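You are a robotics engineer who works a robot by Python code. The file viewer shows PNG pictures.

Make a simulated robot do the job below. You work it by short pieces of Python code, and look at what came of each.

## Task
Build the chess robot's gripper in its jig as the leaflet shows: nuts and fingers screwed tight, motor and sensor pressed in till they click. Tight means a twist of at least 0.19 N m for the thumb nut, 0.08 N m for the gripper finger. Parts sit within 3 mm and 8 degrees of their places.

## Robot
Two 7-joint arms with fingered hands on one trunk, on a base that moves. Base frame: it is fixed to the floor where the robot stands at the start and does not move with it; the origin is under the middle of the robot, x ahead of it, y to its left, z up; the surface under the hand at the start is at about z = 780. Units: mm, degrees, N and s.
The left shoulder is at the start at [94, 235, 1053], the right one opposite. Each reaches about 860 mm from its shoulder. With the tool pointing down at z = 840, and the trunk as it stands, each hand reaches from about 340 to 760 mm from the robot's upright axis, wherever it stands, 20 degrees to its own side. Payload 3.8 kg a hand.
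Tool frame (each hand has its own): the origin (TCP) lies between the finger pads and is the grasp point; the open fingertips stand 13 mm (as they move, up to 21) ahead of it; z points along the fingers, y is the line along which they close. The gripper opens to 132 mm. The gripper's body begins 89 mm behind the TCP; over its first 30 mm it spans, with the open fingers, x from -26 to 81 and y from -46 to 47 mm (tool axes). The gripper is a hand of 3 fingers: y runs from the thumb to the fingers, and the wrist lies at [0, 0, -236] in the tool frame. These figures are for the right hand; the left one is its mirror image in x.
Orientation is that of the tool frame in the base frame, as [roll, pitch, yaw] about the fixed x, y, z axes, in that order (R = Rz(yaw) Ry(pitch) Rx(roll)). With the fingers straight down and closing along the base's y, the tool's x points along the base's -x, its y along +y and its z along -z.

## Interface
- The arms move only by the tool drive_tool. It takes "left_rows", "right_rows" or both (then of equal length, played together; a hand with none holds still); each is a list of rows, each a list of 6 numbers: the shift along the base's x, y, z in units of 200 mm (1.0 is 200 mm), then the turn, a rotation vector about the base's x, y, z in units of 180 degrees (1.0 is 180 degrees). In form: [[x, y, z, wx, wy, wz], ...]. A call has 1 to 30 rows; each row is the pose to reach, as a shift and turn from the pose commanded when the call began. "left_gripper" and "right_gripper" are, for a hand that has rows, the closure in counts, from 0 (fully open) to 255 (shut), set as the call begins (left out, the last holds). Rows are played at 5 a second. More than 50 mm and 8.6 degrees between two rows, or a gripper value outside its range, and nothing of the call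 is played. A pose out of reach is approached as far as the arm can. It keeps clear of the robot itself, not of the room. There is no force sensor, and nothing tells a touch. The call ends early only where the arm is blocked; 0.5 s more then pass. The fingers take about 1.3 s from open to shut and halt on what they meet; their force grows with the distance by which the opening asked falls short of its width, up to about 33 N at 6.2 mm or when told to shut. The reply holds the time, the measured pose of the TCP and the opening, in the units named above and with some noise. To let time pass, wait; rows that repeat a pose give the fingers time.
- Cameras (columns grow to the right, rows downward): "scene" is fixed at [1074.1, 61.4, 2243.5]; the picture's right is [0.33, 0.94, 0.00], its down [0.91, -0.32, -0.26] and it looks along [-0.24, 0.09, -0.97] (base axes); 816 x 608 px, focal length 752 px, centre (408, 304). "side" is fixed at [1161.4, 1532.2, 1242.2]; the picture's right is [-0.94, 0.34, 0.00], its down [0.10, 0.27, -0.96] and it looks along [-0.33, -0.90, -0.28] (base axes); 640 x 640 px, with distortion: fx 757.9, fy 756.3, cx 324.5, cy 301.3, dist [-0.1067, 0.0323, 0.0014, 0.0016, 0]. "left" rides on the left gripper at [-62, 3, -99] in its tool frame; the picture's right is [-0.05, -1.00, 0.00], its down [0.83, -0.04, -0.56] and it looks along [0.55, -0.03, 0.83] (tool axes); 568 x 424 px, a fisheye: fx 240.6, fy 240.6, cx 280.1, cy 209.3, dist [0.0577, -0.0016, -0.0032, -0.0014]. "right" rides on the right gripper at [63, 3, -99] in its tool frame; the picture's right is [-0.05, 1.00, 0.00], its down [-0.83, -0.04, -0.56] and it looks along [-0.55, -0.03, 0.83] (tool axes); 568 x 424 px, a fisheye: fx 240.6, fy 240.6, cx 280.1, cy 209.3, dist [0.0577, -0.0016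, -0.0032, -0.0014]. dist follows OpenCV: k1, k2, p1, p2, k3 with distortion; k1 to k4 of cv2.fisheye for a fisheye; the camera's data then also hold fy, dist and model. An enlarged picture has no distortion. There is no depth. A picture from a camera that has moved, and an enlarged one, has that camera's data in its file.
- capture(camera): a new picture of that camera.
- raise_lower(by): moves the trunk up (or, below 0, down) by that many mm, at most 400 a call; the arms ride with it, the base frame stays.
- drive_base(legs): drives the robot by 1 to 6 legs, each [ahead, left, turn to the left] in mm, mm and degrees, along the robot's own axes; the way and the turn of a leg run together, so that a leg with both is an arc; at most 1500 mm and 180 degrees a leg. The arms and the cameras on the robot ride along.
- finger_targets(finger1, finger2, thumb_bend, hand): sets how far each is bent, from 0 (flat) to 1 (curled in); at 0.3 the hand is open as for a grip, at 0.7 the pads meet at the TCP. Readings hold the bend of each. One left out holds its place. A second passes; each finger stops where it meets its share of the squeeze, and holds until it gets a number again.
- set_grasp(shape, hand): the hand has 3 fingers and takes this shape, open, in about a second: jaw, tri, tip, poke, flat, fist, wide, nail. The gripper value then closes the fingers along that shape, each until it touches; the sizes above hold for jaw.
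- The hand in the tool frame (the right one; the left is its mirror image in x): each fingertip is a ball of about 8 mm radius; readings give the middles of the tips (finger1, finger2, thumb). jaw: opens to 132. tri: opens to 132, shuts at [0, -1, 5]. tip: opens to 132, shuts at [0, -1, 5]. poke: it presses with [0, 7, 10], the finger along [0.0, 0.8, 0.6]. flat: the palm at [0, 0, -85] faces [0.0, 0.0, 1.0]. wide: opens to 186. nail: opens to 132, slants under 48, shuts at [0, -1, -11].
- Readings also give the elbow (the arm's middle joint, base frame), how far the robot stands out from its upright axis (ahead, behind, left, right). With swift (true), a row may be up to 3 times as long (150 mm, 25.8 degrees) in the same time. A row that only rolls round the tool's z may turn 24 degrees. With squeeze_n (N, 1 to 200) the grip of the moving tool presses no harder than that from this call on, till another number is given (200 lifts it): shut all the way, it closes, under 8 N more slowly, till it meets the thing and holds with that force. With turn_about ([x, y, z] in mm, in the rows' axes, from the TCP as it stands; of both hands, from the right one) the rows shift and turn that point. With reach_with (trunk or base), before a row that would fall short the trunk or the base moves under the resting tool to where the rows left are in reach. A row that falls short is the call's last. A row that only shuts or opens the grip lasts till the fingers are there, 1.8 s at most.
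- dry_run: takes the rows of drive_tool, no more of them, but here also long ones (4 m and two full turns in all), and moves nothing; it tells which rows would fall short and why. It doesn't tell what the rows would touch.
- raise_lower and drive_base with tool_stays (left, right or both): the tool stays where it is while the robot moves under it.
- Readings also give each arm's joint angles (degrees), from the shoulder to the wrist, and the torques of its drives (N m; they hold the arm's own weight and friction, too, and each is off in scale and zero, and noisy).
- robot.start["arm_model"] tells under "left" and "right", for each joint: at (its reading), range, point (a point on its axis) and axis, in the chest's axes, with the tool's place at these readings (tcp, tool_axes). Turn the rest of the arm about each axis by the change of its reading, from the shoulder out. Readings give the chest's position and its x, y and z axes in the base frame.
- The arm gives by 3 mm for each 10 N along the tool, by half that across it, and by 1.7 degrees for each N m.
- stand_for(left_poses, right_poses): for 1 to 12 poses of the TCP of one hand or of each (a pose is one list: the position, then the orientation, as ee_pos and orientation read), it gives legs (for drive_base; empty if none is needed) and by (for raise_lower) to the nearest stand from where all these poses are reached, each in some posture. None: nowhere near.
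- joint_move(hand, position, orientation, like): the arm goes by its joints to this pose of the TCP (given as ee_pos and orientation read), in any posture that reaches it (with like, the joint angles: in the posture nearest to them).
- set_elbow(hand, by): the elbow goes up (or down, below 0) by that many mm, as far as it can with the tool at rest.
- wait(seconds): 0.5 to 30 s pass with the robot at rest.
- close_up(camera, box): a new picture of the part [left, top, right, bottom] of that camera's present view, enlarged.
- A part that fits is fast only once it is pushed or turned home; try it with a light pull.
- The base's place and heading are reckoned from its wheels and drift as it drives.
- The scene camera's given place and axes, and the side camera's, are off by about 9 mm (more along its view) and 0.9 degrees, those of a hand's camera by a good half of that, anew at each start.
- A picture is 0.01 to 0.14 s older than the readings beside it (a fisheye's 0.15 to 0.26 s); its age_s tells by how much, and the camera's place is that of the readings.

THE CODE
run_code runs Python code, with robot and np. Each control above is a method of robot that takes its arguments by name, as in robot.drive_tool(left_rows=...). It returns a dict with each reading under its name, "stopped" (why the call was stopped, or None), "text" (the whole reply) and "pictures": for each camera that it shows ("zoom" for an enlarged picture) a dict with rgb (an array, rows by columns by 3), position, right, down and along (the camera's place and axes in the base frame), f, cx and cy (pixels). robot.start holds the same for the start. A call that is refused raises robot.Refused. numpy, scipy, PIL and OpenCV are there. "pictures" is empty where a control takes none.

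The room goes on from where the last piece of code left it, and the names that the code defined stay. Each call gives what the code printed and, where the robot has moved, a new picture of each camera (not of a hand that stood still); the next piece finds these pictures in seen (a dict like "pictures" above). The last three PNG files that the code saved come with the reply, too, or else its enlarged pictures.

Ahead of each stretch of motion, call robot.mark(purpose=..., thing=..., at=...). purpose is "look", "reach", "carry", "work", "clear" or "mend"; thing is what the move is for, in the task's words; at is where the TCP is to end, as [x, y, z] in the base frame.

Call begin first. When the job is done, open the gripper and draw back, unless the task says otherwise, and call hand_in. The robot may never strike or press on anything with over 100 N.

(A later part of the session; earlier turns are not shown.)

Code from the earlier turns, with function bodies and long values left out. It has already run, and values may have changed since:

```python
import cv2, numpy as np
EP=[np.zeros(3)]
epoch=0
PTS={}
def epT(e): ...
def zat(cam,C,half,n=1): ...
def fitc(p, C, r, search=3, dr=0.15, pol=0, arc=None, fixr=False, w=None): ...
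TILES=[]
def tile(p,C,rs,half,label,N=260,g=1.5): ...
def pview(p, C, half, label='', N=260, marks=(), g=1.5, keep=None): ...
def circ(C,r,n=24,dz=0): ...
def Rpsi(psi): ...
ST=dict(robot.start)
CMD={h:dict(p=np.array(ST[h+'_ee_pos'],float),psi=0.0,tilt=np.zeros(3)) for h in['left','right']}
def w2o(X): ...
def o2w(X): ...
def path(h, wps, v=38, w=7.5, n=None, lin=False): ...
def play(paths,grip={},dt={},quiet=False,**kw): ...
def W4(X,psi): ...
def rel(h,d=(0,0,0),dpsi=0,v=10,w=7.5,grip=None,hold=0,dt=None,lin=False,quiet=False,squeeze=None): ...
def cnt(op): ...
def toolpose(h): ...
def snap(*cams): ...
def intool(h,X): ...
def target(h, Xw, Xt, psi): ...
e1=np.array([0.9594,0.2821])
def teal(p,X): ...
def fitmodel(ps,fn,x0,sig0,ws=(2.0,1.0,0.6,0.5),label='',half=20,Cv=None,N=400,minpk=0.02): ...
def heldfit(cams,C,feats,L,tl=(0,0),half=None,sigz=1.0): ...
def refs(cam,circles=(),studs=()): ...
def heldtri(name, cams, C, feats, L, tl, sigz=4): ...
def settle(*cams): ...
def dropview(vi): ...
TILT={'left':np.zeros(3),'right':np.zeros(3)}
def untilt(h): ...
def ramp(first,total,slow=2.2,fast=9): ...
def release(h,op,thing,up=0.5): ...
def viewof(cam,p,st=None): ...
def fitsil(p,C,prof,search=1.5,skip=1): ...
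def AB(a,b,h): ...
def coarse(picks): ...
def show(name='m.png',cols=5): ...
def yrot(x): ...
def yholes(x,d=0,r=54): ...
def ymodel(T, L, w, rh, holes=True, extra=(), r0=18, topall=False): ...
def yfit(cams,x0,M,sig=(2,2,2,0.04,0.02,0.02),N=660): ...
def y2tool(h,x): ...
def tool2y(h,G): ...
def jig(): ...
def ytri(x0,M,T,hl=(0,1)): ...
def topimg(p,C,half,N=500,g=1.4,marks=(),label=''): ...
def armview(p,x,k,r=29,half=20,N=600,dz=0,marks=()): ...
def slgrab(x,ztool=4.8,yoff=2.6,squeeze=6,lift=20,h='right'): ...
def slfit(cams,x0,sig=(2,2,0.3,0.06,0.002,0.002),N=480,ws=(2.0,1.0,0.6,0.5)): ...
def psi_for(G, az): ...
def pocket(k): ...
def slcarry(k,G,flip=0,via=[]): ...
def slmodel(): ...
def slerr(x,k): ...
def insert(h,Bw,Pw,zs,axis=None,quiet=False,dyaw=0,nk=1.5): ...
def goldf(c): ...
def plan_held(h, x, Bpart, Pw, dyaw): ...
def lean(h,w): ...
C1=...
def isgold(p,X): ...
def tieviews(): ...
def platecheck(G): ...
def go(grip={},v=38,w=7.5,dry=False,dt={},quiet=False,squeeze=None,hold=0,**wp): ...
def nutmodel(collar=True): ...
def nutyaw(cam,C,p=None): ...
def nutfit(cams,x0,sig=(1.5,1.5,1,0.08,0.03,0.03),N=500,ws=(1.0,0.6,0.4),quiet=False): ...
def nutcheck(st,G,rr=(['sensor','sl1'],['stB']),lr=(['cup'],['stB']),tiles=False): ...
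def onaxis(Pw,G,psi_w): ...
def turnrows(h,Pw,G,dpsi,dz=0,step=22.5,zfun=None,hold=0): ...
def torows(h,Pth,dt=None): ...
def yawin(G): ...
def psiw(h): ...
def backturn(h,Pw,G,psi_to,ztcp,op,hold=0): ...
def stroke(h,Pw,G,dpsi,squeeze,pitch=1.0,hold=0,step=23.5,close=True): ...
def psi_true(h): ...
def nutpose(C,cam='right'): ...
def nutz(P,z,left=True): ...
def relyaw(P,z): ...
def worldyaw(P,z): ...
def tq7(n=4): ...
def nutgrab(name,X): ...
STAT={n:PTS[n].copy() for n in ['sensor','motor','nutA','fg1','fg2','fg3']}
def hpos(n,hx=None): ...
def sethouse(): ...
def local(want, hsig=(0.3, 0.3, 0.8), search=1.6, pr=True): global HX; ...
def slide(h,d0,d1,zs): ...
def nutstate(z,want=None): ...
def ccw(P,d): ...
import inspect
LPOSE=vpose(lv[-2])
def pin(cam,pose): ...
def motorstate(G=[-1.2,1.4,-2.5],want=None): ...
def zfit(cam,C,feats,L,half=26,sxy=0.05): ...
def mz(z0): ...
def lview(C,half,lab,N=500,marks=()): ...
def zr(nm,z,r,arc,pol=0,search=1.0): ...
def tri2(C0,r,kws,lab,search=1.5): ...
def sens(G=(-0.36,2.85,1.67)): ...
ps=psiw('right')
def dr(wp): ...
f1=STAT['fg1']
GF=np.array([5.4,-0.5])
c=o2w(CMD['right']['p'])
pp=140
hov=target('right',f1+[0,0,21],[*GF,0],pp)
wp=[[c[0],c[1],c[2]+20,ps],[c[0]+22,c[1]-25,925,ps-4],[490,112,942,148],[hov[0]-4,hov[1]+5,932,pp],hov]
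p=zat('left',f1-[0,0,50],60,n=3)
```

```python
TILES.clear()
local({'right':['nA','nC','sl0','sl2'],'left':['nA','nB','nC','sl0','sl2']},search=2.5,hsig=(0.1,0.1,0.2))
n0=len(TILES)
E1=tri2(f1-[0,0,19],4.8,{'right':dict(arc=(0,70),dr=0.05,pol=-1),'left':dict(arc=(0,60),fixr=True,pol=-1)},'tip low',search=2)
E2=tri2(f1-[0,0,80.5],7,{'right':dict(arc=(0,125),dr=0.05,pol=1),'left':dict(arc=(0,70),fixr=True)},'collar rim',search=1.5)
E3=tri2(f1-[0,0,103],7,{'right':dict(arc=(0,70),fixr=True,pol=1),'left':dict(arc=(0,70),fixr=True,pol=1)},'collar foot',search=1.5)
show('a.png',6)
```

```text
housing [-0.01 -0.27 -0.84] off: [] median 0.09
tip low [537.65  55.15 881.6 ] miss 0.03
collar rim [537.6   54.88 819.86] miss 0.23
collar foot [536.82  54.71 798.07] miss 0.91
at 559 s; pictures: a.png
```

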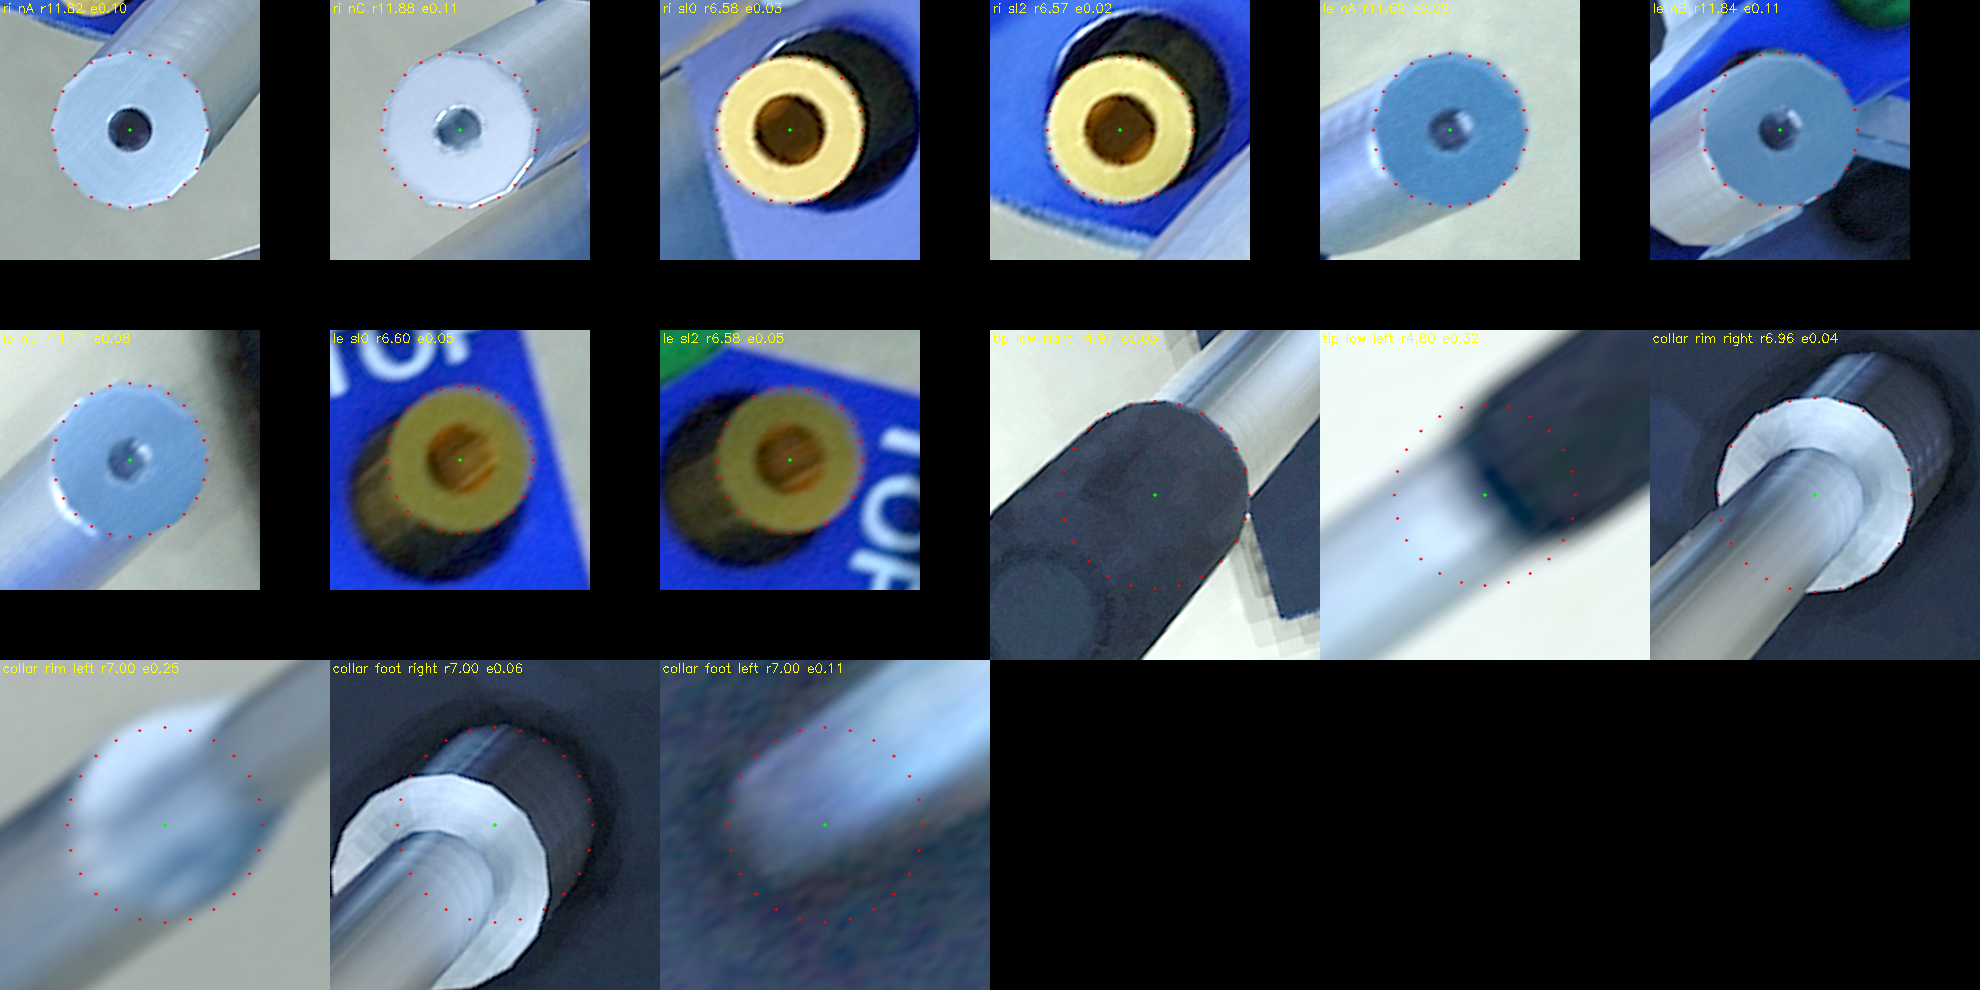

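```python
TILES.clear();AX=np.array([537.6,55.0])
def zr2(p,AX,nm,z,r,arc,pol=0,search=1.0,fixr=False):
    cam=p['position'];C2,r2,e=fitc(p,[AX[0],AX[1],z],r,search=search,arc=arc,dr=0.04,pol=pol,fixr=fixr)
    d=C2-cam;h=AX-cam[:2];k=(h@d[:2])/(d[:2]@d[:2]);print(nm,'at z',z,'off',C2[:2]-AX,'r %.2f'%r2,'-> on axis z %.2f r %.2f'%(cam[2]+k*d[2],r2*k),'e %.2f'%e);tile(p,C2,[r2],r*1.3+2,nm,N=330,g=2);return C2
p=zat('right',f1-[0,0,10],30,n=4)
zr2(p,AX,'flat',901,2.9,None,search=1.5);zr2(p,AX,'far rim',899,5,(180,95),-1,search=1.5);zr2(p,AX,'tip low',882,5,(0,75),-1)
p=zat('right',f1-[0,0,90],30,n=4)
zr2(p,AX,'collar rim',820,7,(0,130),1);zr2(p,AX,'collar foot',797,7,(0,70),1,fixr=True)
show('a.png',6)
```

```text
flat at z 901 off [-0.36  0.37] r 3.01 -> on axis z 902.11 r 2.98 e 0.11
far rim at z 899 off [ 0.45 -0.29] r 4.89 -> on axis z 897.83 r 4.94 e 0.02
tip low at z 882 off [0.13 0.02] r 4.95 -> on axis z 881.81 r 4.95 e 0.02
collar rim at z 820 off [ 0.19 -0.03] r 6.95 -> on axis z 819.43 r 6.97 e 0.04
collar foot at z 797 off [-0.18  0.45] r 7.00 -> on axis z 798.77 r 6.95 e 0.07
at 559 s; pictures: a.png
```

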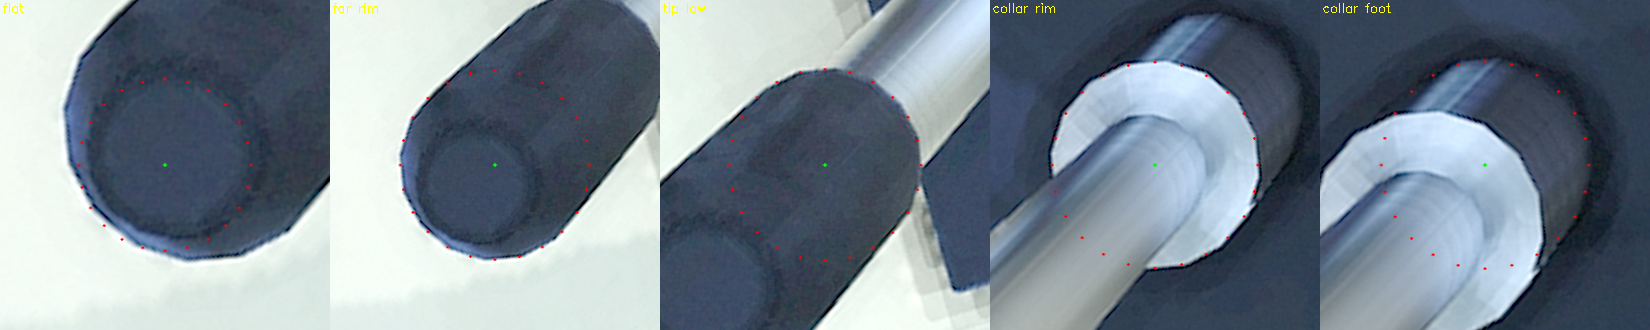

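```python
TILES.clear();GF=np.array([5.6,-0.5])
t,R=toolpose('right');e=t-o2w(CMD['right']['p']);print('arm err',e)
d=np.array([*AX,0])-R@np.array([*GF,0])*[1,1,0]+[0,0,899.0]-(t-0.5*e);print(d)
def dive(d,n=5):
    Re,_=epT(EP[epoch]);d=Re.T@np.array(d);c=CMD['right']['p'].copy();ps=CMD['right']['psi']
    u=np.linspace(0,1,n+1)[1:];uz=(1-np.cos(np.pi*u))/2
    play({'right':np.array([[*(c+d*np.array([min(1,2.2*a),min(1,2.2*a),b_])),ps] for a,b_ in zip(u,uz)])},quiet=True)
dive(d)
rel('right',[0,0,0],grip=255,squeeze=10,hold=2)
print(ST['right_bend'])
snap('right')
p=zat('right',[*AX,893],26,n=3);pview(p,[*AX,893],22,'pinch',N=800,marks=[circ([*AX,902],3),circ([*AX,898],5),circ([*AX,882],5)],g=2)
print('axis in tool',intool('right',[*AX,895]))
show('a.png',3)
```

```text
arm err [ 1.05 -0.48 -1.01]
[  0.25   0.31 -21.66]
right tcp [532.3   58.32 899.8 ] psi 141.90 err [-0.17 -0.16  0.3 ] tilt [-0.51 -0.49] open 0.0
   q [93.9, 108.7, -51.5, 136.2, 110.3, -87.5, -125.3] tq [5.8, 5.67, 4.66, -1.55, 0.07, -0.08, -0.12] tips [[12.0, 9.7, 5.5], [-12.2, 1.5, 3.4], [-0.3, -9.3, 3.6]] elbow [582.7, -235.0, 1139.1]
[0.69, 0.73, 0.7]
axis in tool [ 6.07 -1.1   4.52]
at 562 s; pictures: scene, right, side, a.png
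```

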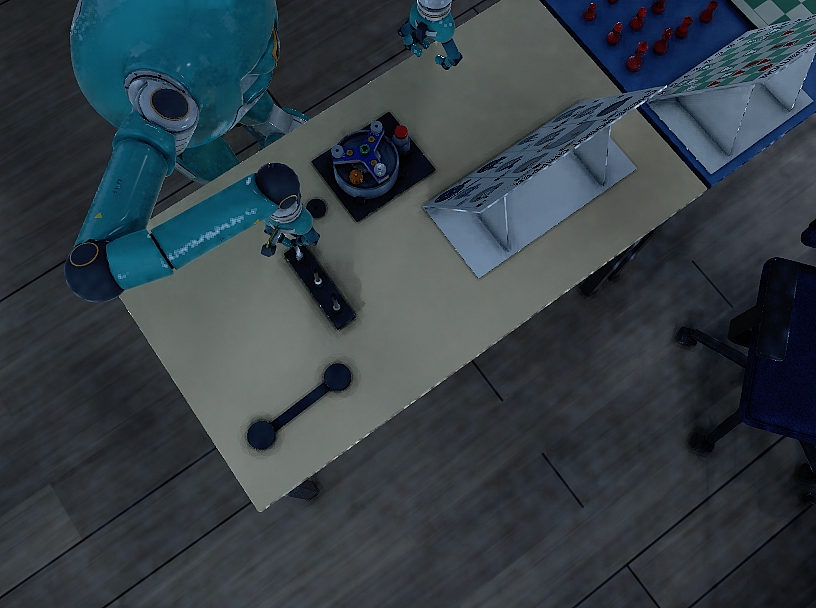

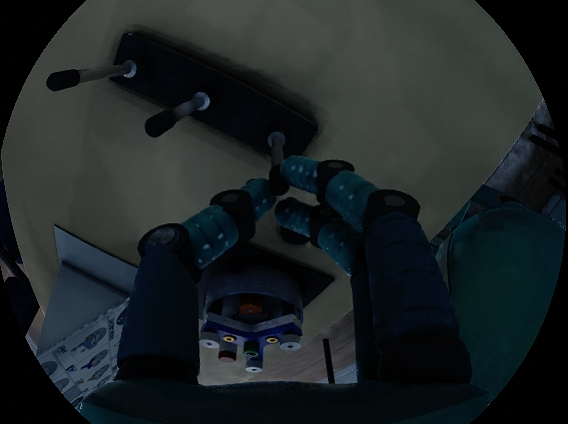

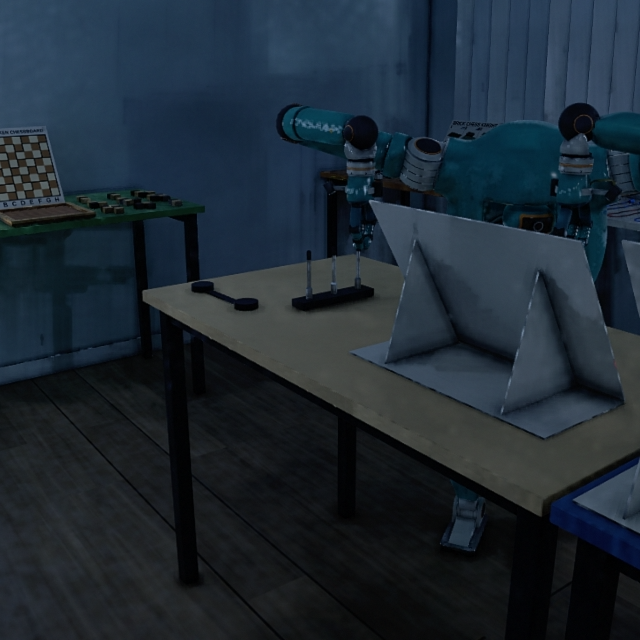

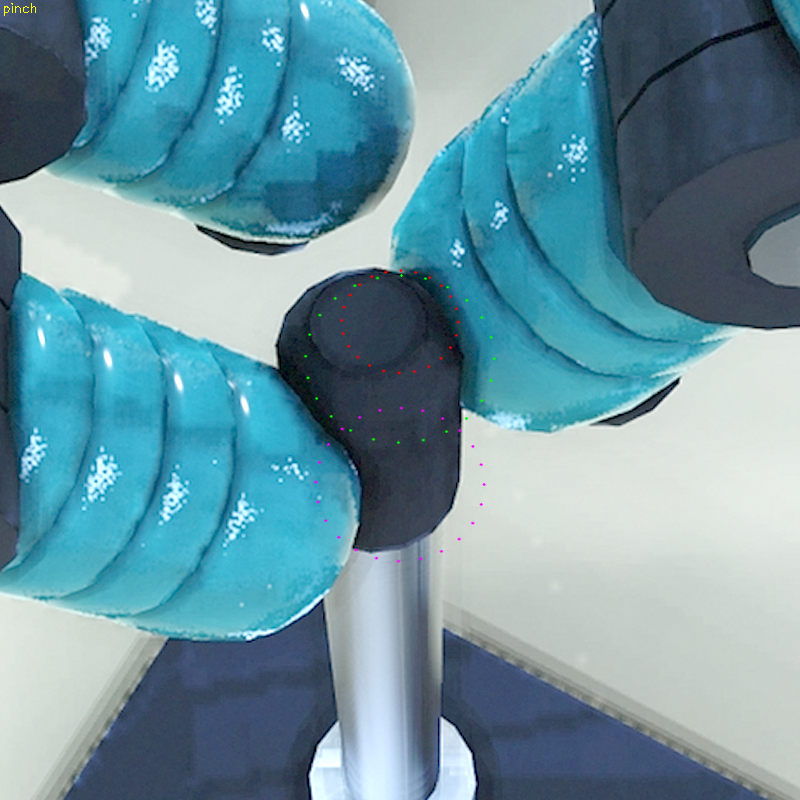

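```python
b=PTS['sl1'].copy()
robot.mark(purpose='carry',thing='gripper finger',at=[float(b[0]),float(b[1]),972.])
c=CMD['right']['p'].copy();ps=CMD['right']['psi']
play({'right':np.array([[*(c+[0,0,z]),ps] for z in [1.5,5,10,16,22,25,25,25]])})
snap('right','left','side','scene');TILES.clear();pin('left',LPOSE)
A=np.array([*AX,927.])
p=zat('right',A-[0,0,9],26,n=3);pview(p,A-[0,0,9],22,'pinch',N=500,marks=[circ(A,3),circ(A,5,dz=-4),circ(A,5,dz=-20)],g=2)
p=zat('right',A-[0,0,100],26,n=3);pview(p,A-[0,0,100],22,'collar',N=500,marks=[circ(A,7,dz=-82.5),circ(A,7,dz=-104)],g=2)
p=zat('left',A-[0,0,100],40,n=4);pview(p,A-[0,0,104],30,'left',N=500,marks=[circ(A,7,8,dz=-82.5),circ(A,7,8,dz=-104)],g=2)
p=zat('side',A-[0,0,60],80,n=4);pview(p,A-[0,0,60],80,'side',N=500,g=2)
show('a.png',4)
```

```text
right tcp [531.98  57.63 923.4 ] psi 141.90 err [-0.47 -0.86 -1.1 ] tilt [-0.51 -0.49] open 0.0
   q [96.1, 108.8, -49.0, 134.5, 113.7, -91.2, -125.8] tq [5.54, 5.72, 4.3, -1.62, 0.06, 0.0, -0.17] tips [[11.9, 2.2, 4.5], [-12.3, 2.7, 3.5], [-0.6, -5.3, 3.2]] elbow [579.0, -232.7, 1142.3]
at 564 s; pictures: scene, right, side, a.png
```

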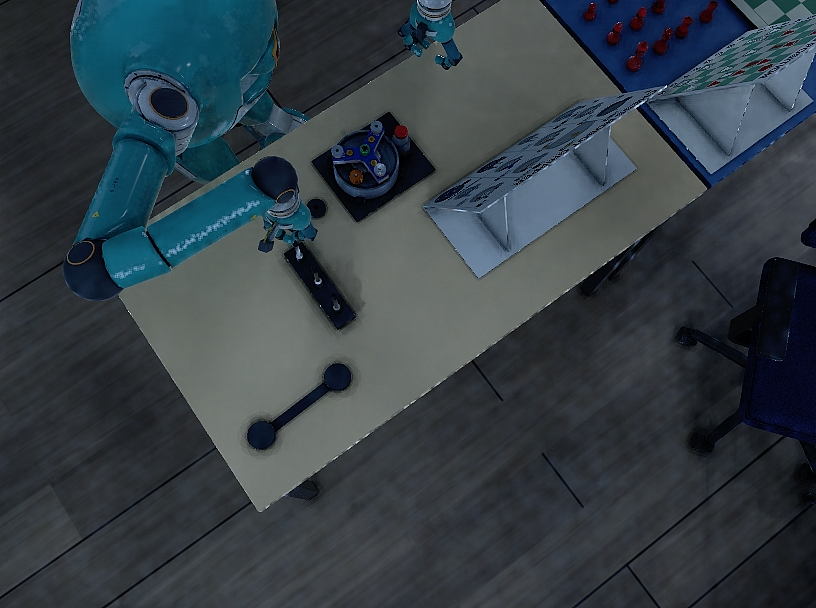

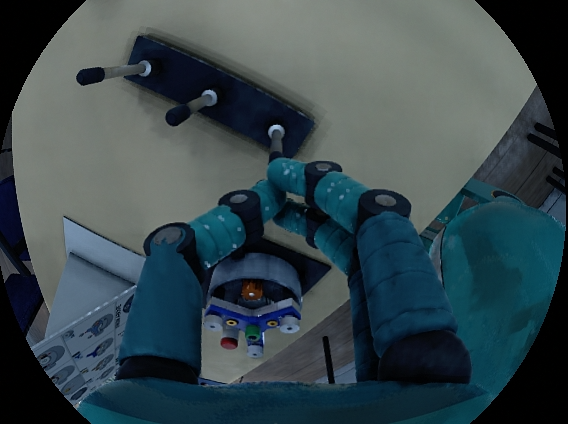

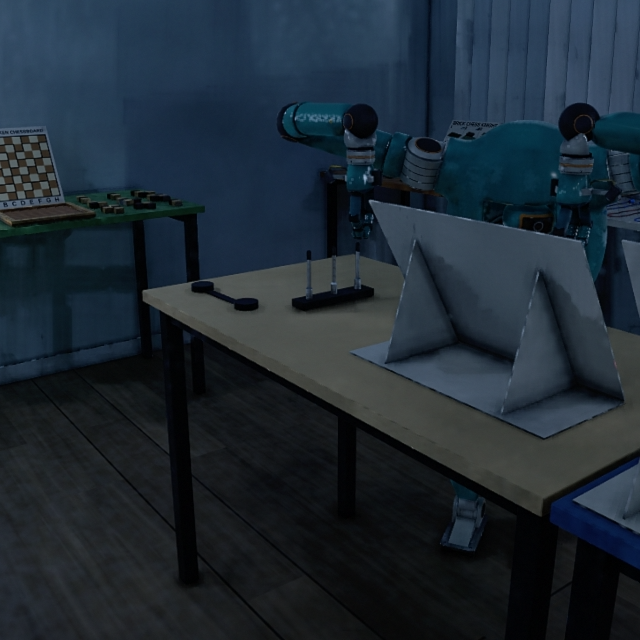

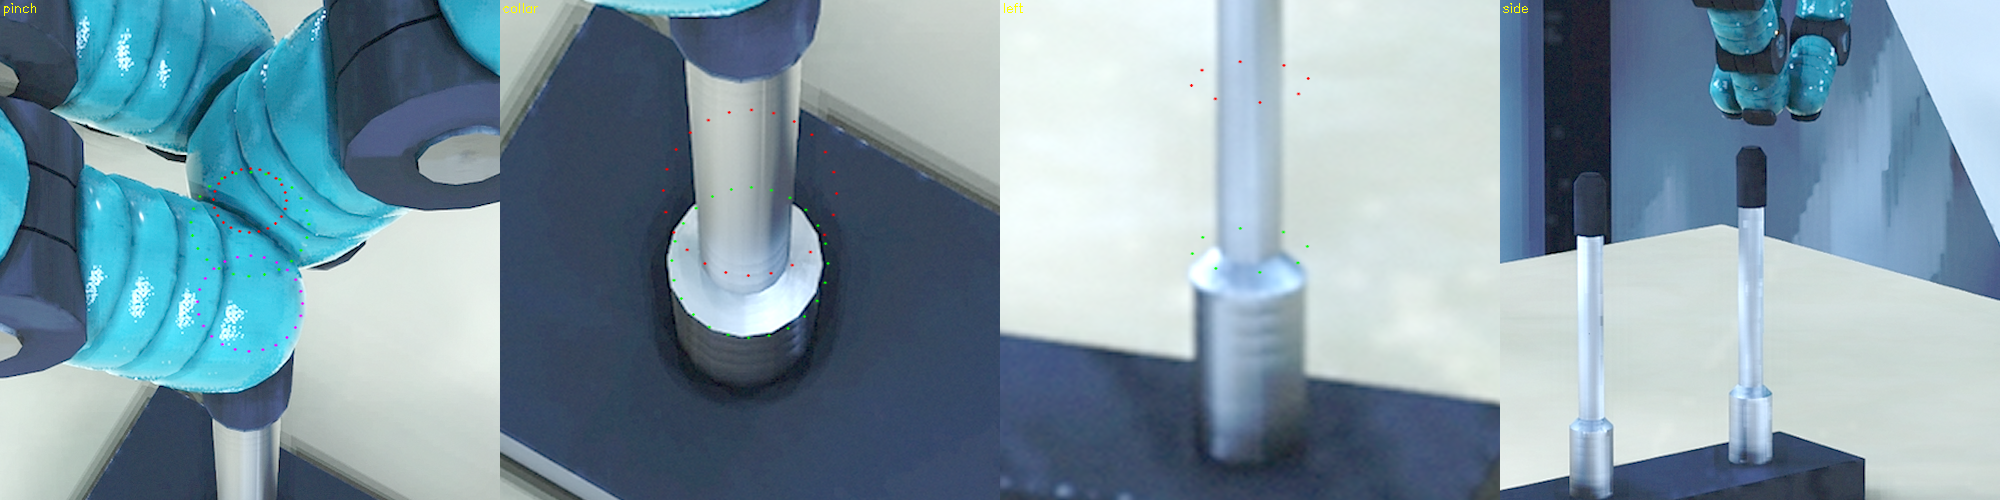

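```python
robot.mark(purpose='mend',thing='gripper finger',at=[532.,58.,894.5])
c=CMD['right']['p'].copy();ps=CMD['right']['psi']
play({'right':np.array([[*(c-[0,0,z]),ps] for z in [0.5,2,4,5,5]])},{'right':cnt(22)})
snap('right');TILES.clear()
def rodaxis(A,ztop=902.,low=True):
    # axis of a standing finger in the present right view, from edges of known height
    p=zat('right',[A[0],A[1],ztop-10],28,n=3)
    C1,r1,e1=fitc(p,[A[0],A[1],ztop-4.1],4.95,search=2.5,arc=(180,95),pol=-1,dr=0.03);tile(p,C1,[r1],9,'rim r%.2f e%.2f'%(r1,e1),N=330,g=2)
    C2,r2,e2=fitc(p,[C1[0],C1[1],ztop-20.1],4.95,search=1.2,arc=(0,70),pol=-1,fixr=True);tile(p,C2,[r2],9,'low e%.2f'%e2,N=330,g=2)
    out=[C1,C2]
    if low:
        p=zat('right',[A[0],A[1],ztop-90],28,n=3);C3,r3,e3=fitc(p,[C1[0],C1[1],ztop-82.5],6.96,search=3,arc=(0,125),dr=0.03);tile(p,C3,[r3],11,'collar r%.2f e%.2f'%(r3,e3),N=330,g=2);out.append(C3)
    print('rim, low, collar',*out,'in tool',*[intool('right',q) for q in out]);return out
o=rodaxis(AX);print('arm err',toolpose('right')[0]-o2w(CMD['right']['p']));show('a.png',6)
```

```text
right tcp [531.99  57.93 919.2 ] psi 141.90 err [-0.47 -0.56 -0.3 ] tilt [-0.51 -0.49] open 21.6
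   q [95.6, 108.8, -49.3, 134.9, 113.2, -90.6, -125.6] tq [5.44, 6.45, 4.68, -1.77, 0.06, 0.03, -0.09] tips [[12.2, 19.9, 4.6], [-11.5, 19.7, 4.3], [-0.5, -20.3, 4.5]] elbow [580.9, -237.1, 1141.7]
rim, low, collar [536.91  55.02 897.9 ] [536.91  55.05 881.9 ] [536.93  55.09 819.5 ] in tool [ 5.35 -1.03 21.46] [ 5.37 -1.24 37.46] [ 5.47 -2.03 99.85]
arm err [-0.12 -0.62 -0.12]
at 566 s; pictures: scene, right, side, a.png
```

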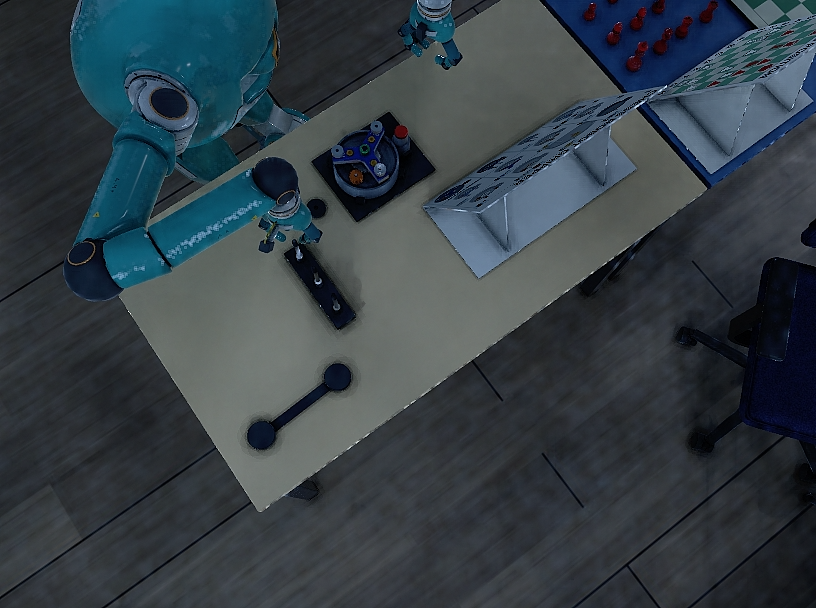

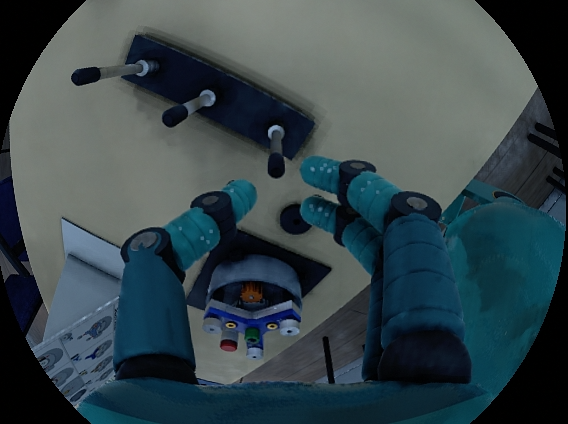

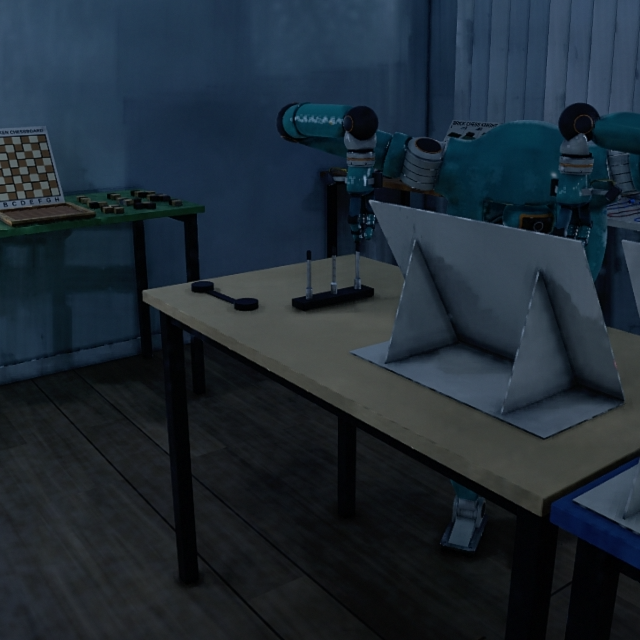

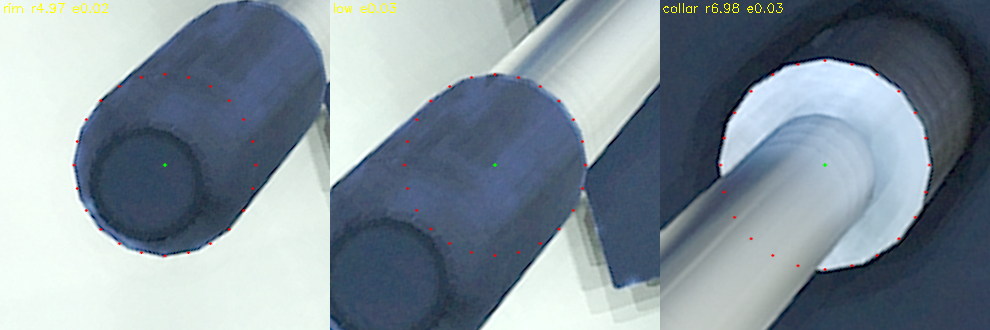

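```python
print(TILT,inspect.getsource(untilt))
AX=o[1][:2].copy();GF=np.array([5.9,1.0])
t,R=toolpose('right');e=t-o2w(CMD['right']['p'])
d=np.array([*AX,0])-Rpsi(psi_true('right')).apply([*GF,0])+[0,0,894.3]-(t-0.5*e);print(d)
def dive(d,n=5,dt={}):
    Re,_=epT(EP[epoch]);d=Re.T@np.array(d);c=CMD['right']['p'].copy();ps=CMD['right']['psi']
    u=np.linspace(0,1,n+1)[1:];uz=(1-np.cos(np.pi*u))/2
    play({'right':np.array([[*(c+d*np.array([min(1,2.2*a),min(1,2.2*a),b_])),ps] for a,b_ in zip(u,uz)])},dt=dt,quiet=True)
dive(d,dt={'right':untilt('right')})
rel('right',[0,0,0],grip=255,squeeze=18,hold=2)
snap('right');TILES.clear()
def pinchview(A,ztop,lab):
    p=zat('right',[A[0],A[1],ztop-9],26,n=3);pview(p,[A[0],A[1],ztop-9],22,lab,N=600,marks=[circ([A[0],A[1],ztop],3),circ([A[0],A[1],ztop-4],5),circ([A[0],A[1],ztop-20],5)],g=2)
pinchview(AX,902,'pinch')
p=zat('right',[*AX,898],20,n=3);C1,r1,e1=fitc(p,[*AX,897.9],4.95,search=2.5,arc=(180,60),fixr=True);print('rim',C1-[*AX,0],intool('right',C1),e1)
show('a.png',3)
```

```text
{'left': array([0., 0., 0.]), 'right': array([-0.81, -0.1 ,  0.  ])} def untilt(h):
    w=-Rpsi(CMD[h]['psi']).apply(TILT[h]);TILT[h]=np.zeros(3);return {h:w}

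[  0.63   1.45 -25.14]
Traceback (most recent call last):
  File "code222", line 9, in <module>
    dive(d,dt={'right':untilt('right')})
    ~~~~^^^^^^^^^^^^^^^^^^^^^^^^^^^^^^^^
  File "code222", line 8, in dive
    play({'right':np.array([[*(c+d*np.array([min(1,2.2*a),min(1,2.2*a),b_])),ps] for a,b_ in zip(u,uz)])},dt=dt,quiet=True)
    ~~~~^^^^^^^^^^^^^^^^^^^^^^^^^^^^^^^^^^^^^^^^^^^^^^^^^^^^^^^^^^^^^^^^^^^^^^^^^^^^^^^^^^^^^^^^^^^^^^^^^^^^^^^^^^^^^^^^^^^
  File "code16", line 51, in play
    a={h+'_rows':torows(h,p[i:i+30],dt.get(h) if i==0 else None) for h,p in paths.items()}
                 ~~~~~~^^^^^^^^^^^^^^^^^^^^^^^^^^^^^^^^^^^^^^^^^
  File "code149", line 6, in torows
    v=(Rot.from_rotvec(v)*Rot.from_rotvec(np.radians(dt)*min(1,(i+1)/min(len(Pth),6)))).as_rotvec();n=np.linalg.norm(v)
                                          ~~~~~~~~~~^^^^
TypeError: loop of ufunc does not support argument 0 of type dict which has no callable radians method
at 566 s; pictures: none, as the robot has not moved
```

```python
TILT['right']=np.array([-0.81,-0.1,0.])
dive(d,dt=untilt('right'))
rel('right',[0,0,0],grip=255,squeeze=18,hold=2)
snap('right');TILES.clear()
def pinchview(A,ztop,lab):
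    p=zat('right',[A[0],A[1],ztop-9],26,n=3);pview(p,[A[0],A[1],ztop-9],22,lab,N=600,marks=[circ([A[0],A[1],ztop],3),circ([A[0],A[1],ztop-4],5),circ([A[0],A[1],ztop-20],5)],g=2)
pinchview(AX,902,'pinch')
p=zat('right',[*AX,898],20,n=3);C1,r1,e1=fitc(p,[*AX,897.9],4.95,search=2.5,arc=(180,60),fixr=True);print('rim',C1-[*AX,0],intool('right',C1),e1)
show('a.png',3)
```

```text
right tcp [533.29  60.88 894.1 ] psi 141.80 err [ 0.15  0.97 -0.26] tilt [ 0.1 -0.2] open 0.8
   q [92.7, 108.3, -51.0, 136.7, 109.0, -86.8, -124.6] tq [6.19, 5.86, 5.08, -1.25, 0.1, 0.09, -0.13] tips [[11.9, 11.7, 5.6], [-11.8, 0.1, 1.3], [-0.7, -7.4, 3.6]] elbow [582.8, -233.9, 1139.1]
rim [  0.4   -0.88 897.9 ] [ 7.03  1.83 -3.61] 0.03104291265628989
at 569 s; pictures: scene, right, side, a.png
```

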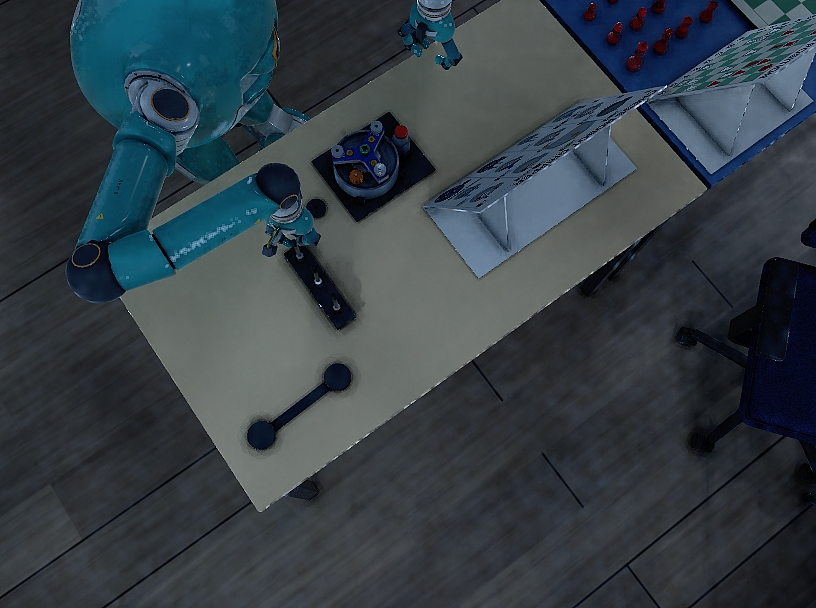

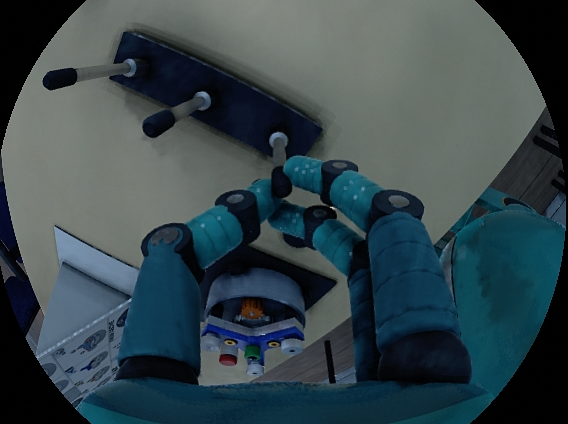

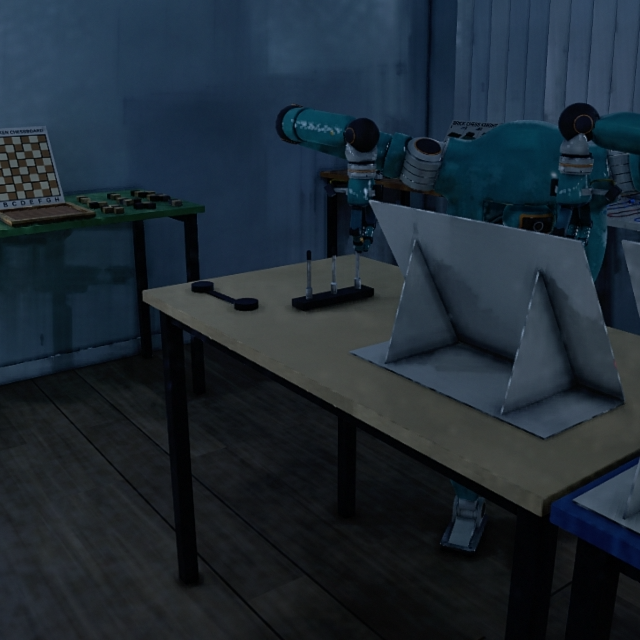

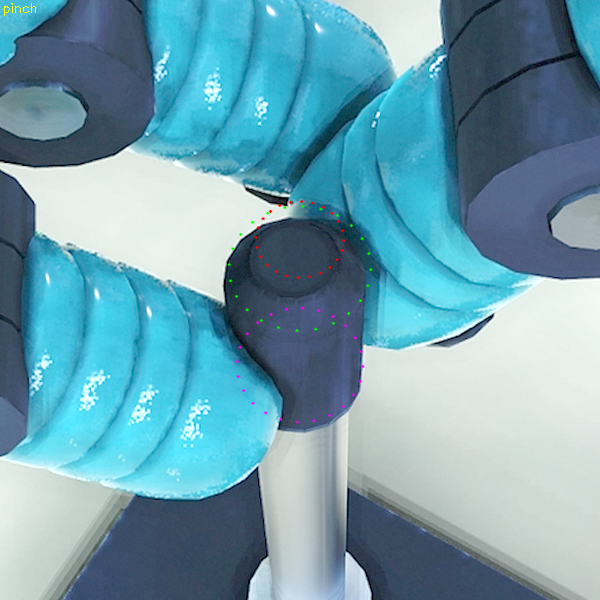

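```python
TILES.clear()
def held(A,ztop,search=2.5):
    p=zat('right',[A[0],A[1],ztop-10],28,n=3)
    C1,r1,e1=fitc(p,[A[0],A[1],ztop-4.1],4.95,search=search,arc=(180,60),fixr=True);tile(p,C1,[r1],9,'rim e%.2f'%e1,N=330,g=2)
    C2,r2,e2=fitc(p,[C1[0],C1[1],ztop-20.1],4.95,search=1.2,arc=(0,50),pol=-1,fixr=True);tile(p,C2,[r2],9,'low e%.2f'%e2,N=330,g=2)
    p=zat('right',[A[0],A[1],ztop-90],28,n=3);C3,r3,e3=fitc(p,[A[0],A[1],ztop-82.5],6.96,search=4,arc=(0,125),dr=0.03);tile(p,C3,[r3],11,'collar r%.2f e%.2f'%(r3,e3),N=330,g=2)
    print('rim, low, collar',C1,C2,C3,'in tool',*[intool('right',q) for q in (C1,C2,C3)]);return C1,C2,C3
o=held(AX,902)
robot.mark(purpose='carry',thing='gripper finger',at=[float(b[0]),float(b[1]),968.])
c=CMD['right']['p'].copy();ps=CMD['right']['psi']
play({'right':np.array([[*(c+[0,0,z]),ps] for z in [0.7,2,3.5,4,4]])})
snap('right','side');o=held(AX,906)
p=zat('side',[*AX,800],25,n=4);pview(p,[*AX,803],25,'side',N=330,g=2)
show('a.png',4)
```

```text
rim, low, collar [537.31  54.18 897.9 ] [537.42  54.37 881.9 ] [537.74  55.78 819.5 ] in tool [ 7.02  1.82 -3.61] [ 6.92  1.57 12.39] [ 6.05  0.18 74.79]
right tcp [533.37  60.28 896.9 ] psi 141.90 err [ 0.25  0.37 -1.46] tilt [ 0.1 -0.2] open 0.8
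   q [92.9, 108.5, -50.7, 136.5, 109.5, -87.2, -124.9] tq [6.27, 6.52, 4.45, -1.33, 0.0, 0.04, -0.12] tips [[11.9, 11.7, 5.6], [-12.3, 0.3, 2.3], [-0.7, -7.4, 3.6]] elbow [579.7, -231.4, 1139.2]
rim, low, collar [537.71  53.74 901.9 ] [537.69  54.02 885.9 ] [537.48  55.63 823.5 ] in tool [ 7.35  1.76 -4.11] [ 7.1   1.52 11.89] [ 5.7   0.25 74.28]
at 570 s; pictures: scene, right, side, a.png
```

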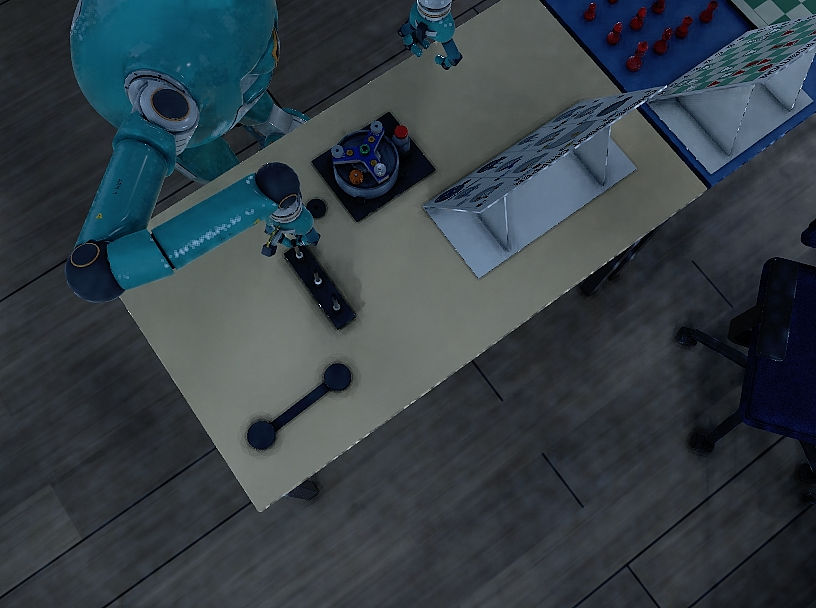

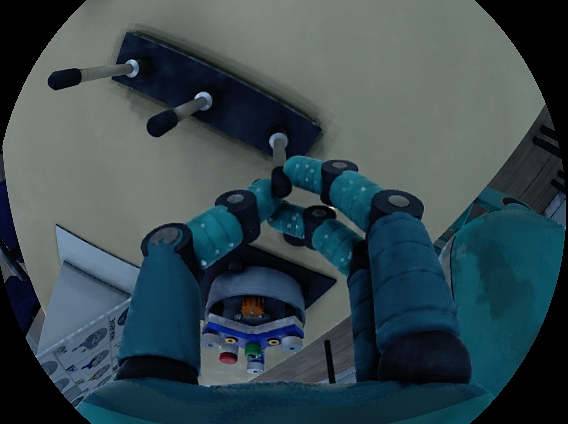

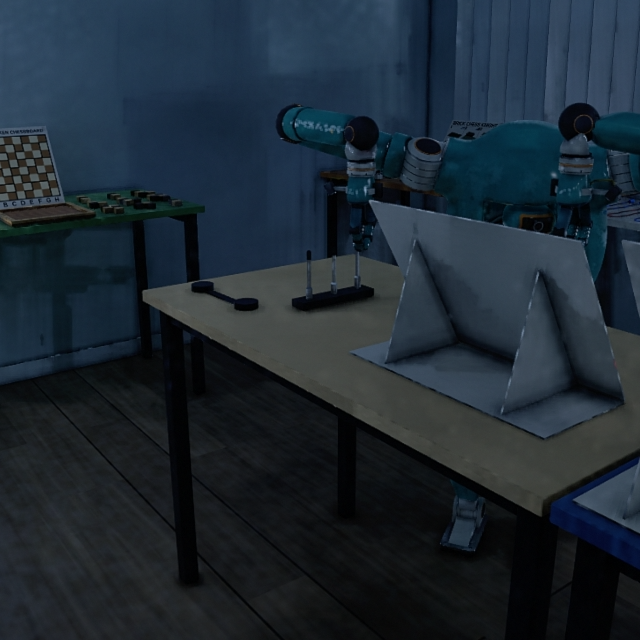

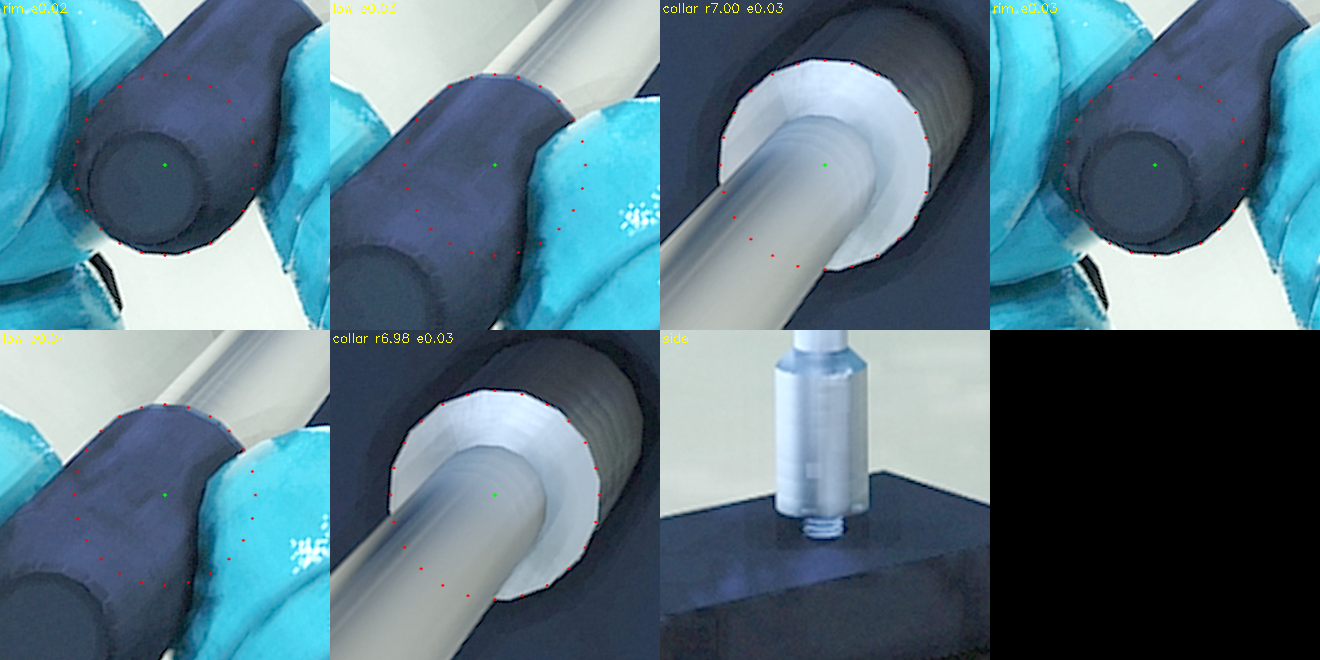

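```python
c=CMD['right']['p'].copy();ps=CMD['right']['psi'];dd=w2o(o2w(c)+[-0.2,1.5,0])-c
play({'right':np.array([[*(c+dd*min(1,z/3)+[0,0,z]),ps] for z in [1.5,4,8,13,18,21,21,21]])})
snap('right','side','left');TILES.clear();o=held(AX,927)
p=zat('side',[*AX,820],25,n=4);pview(p,[*AX,824],25,'side',N=660,g=2,marks=[circ([*AX,823],7,8)])
show('a.png',4)
```

```text
right tcp [532.45  59.81 919.2 ] psi 141.80 err [-0.39 -1.63 -0.16] tilt [ 0.1 -0.2] open 0.9
   q [95.1, 108.2, -48.3, 135.1, 112.6, -90.7, -124.8] tq [6.05, 6.01, 5.11, -1.29, 0.04, -0.03, -0.05] tips [[11.9, 11.7, 5.6], [-12.3, 0.3, 2.3], [-0.7, -7.4, 3.6]] elbow [580.3, -231.3, 1144.8]
rim, low, collar [536.65  54.46 922.9 ] [536.79  55.69 906.9 ] [539.81  59.7  844.5 ] in tool [ 7.39  2.1  -3.55] [ 6.66  1.05 12.45] [ 6.2  -4.03 74.84]
at 572 s; pictures: scene, right, side, a.png
```

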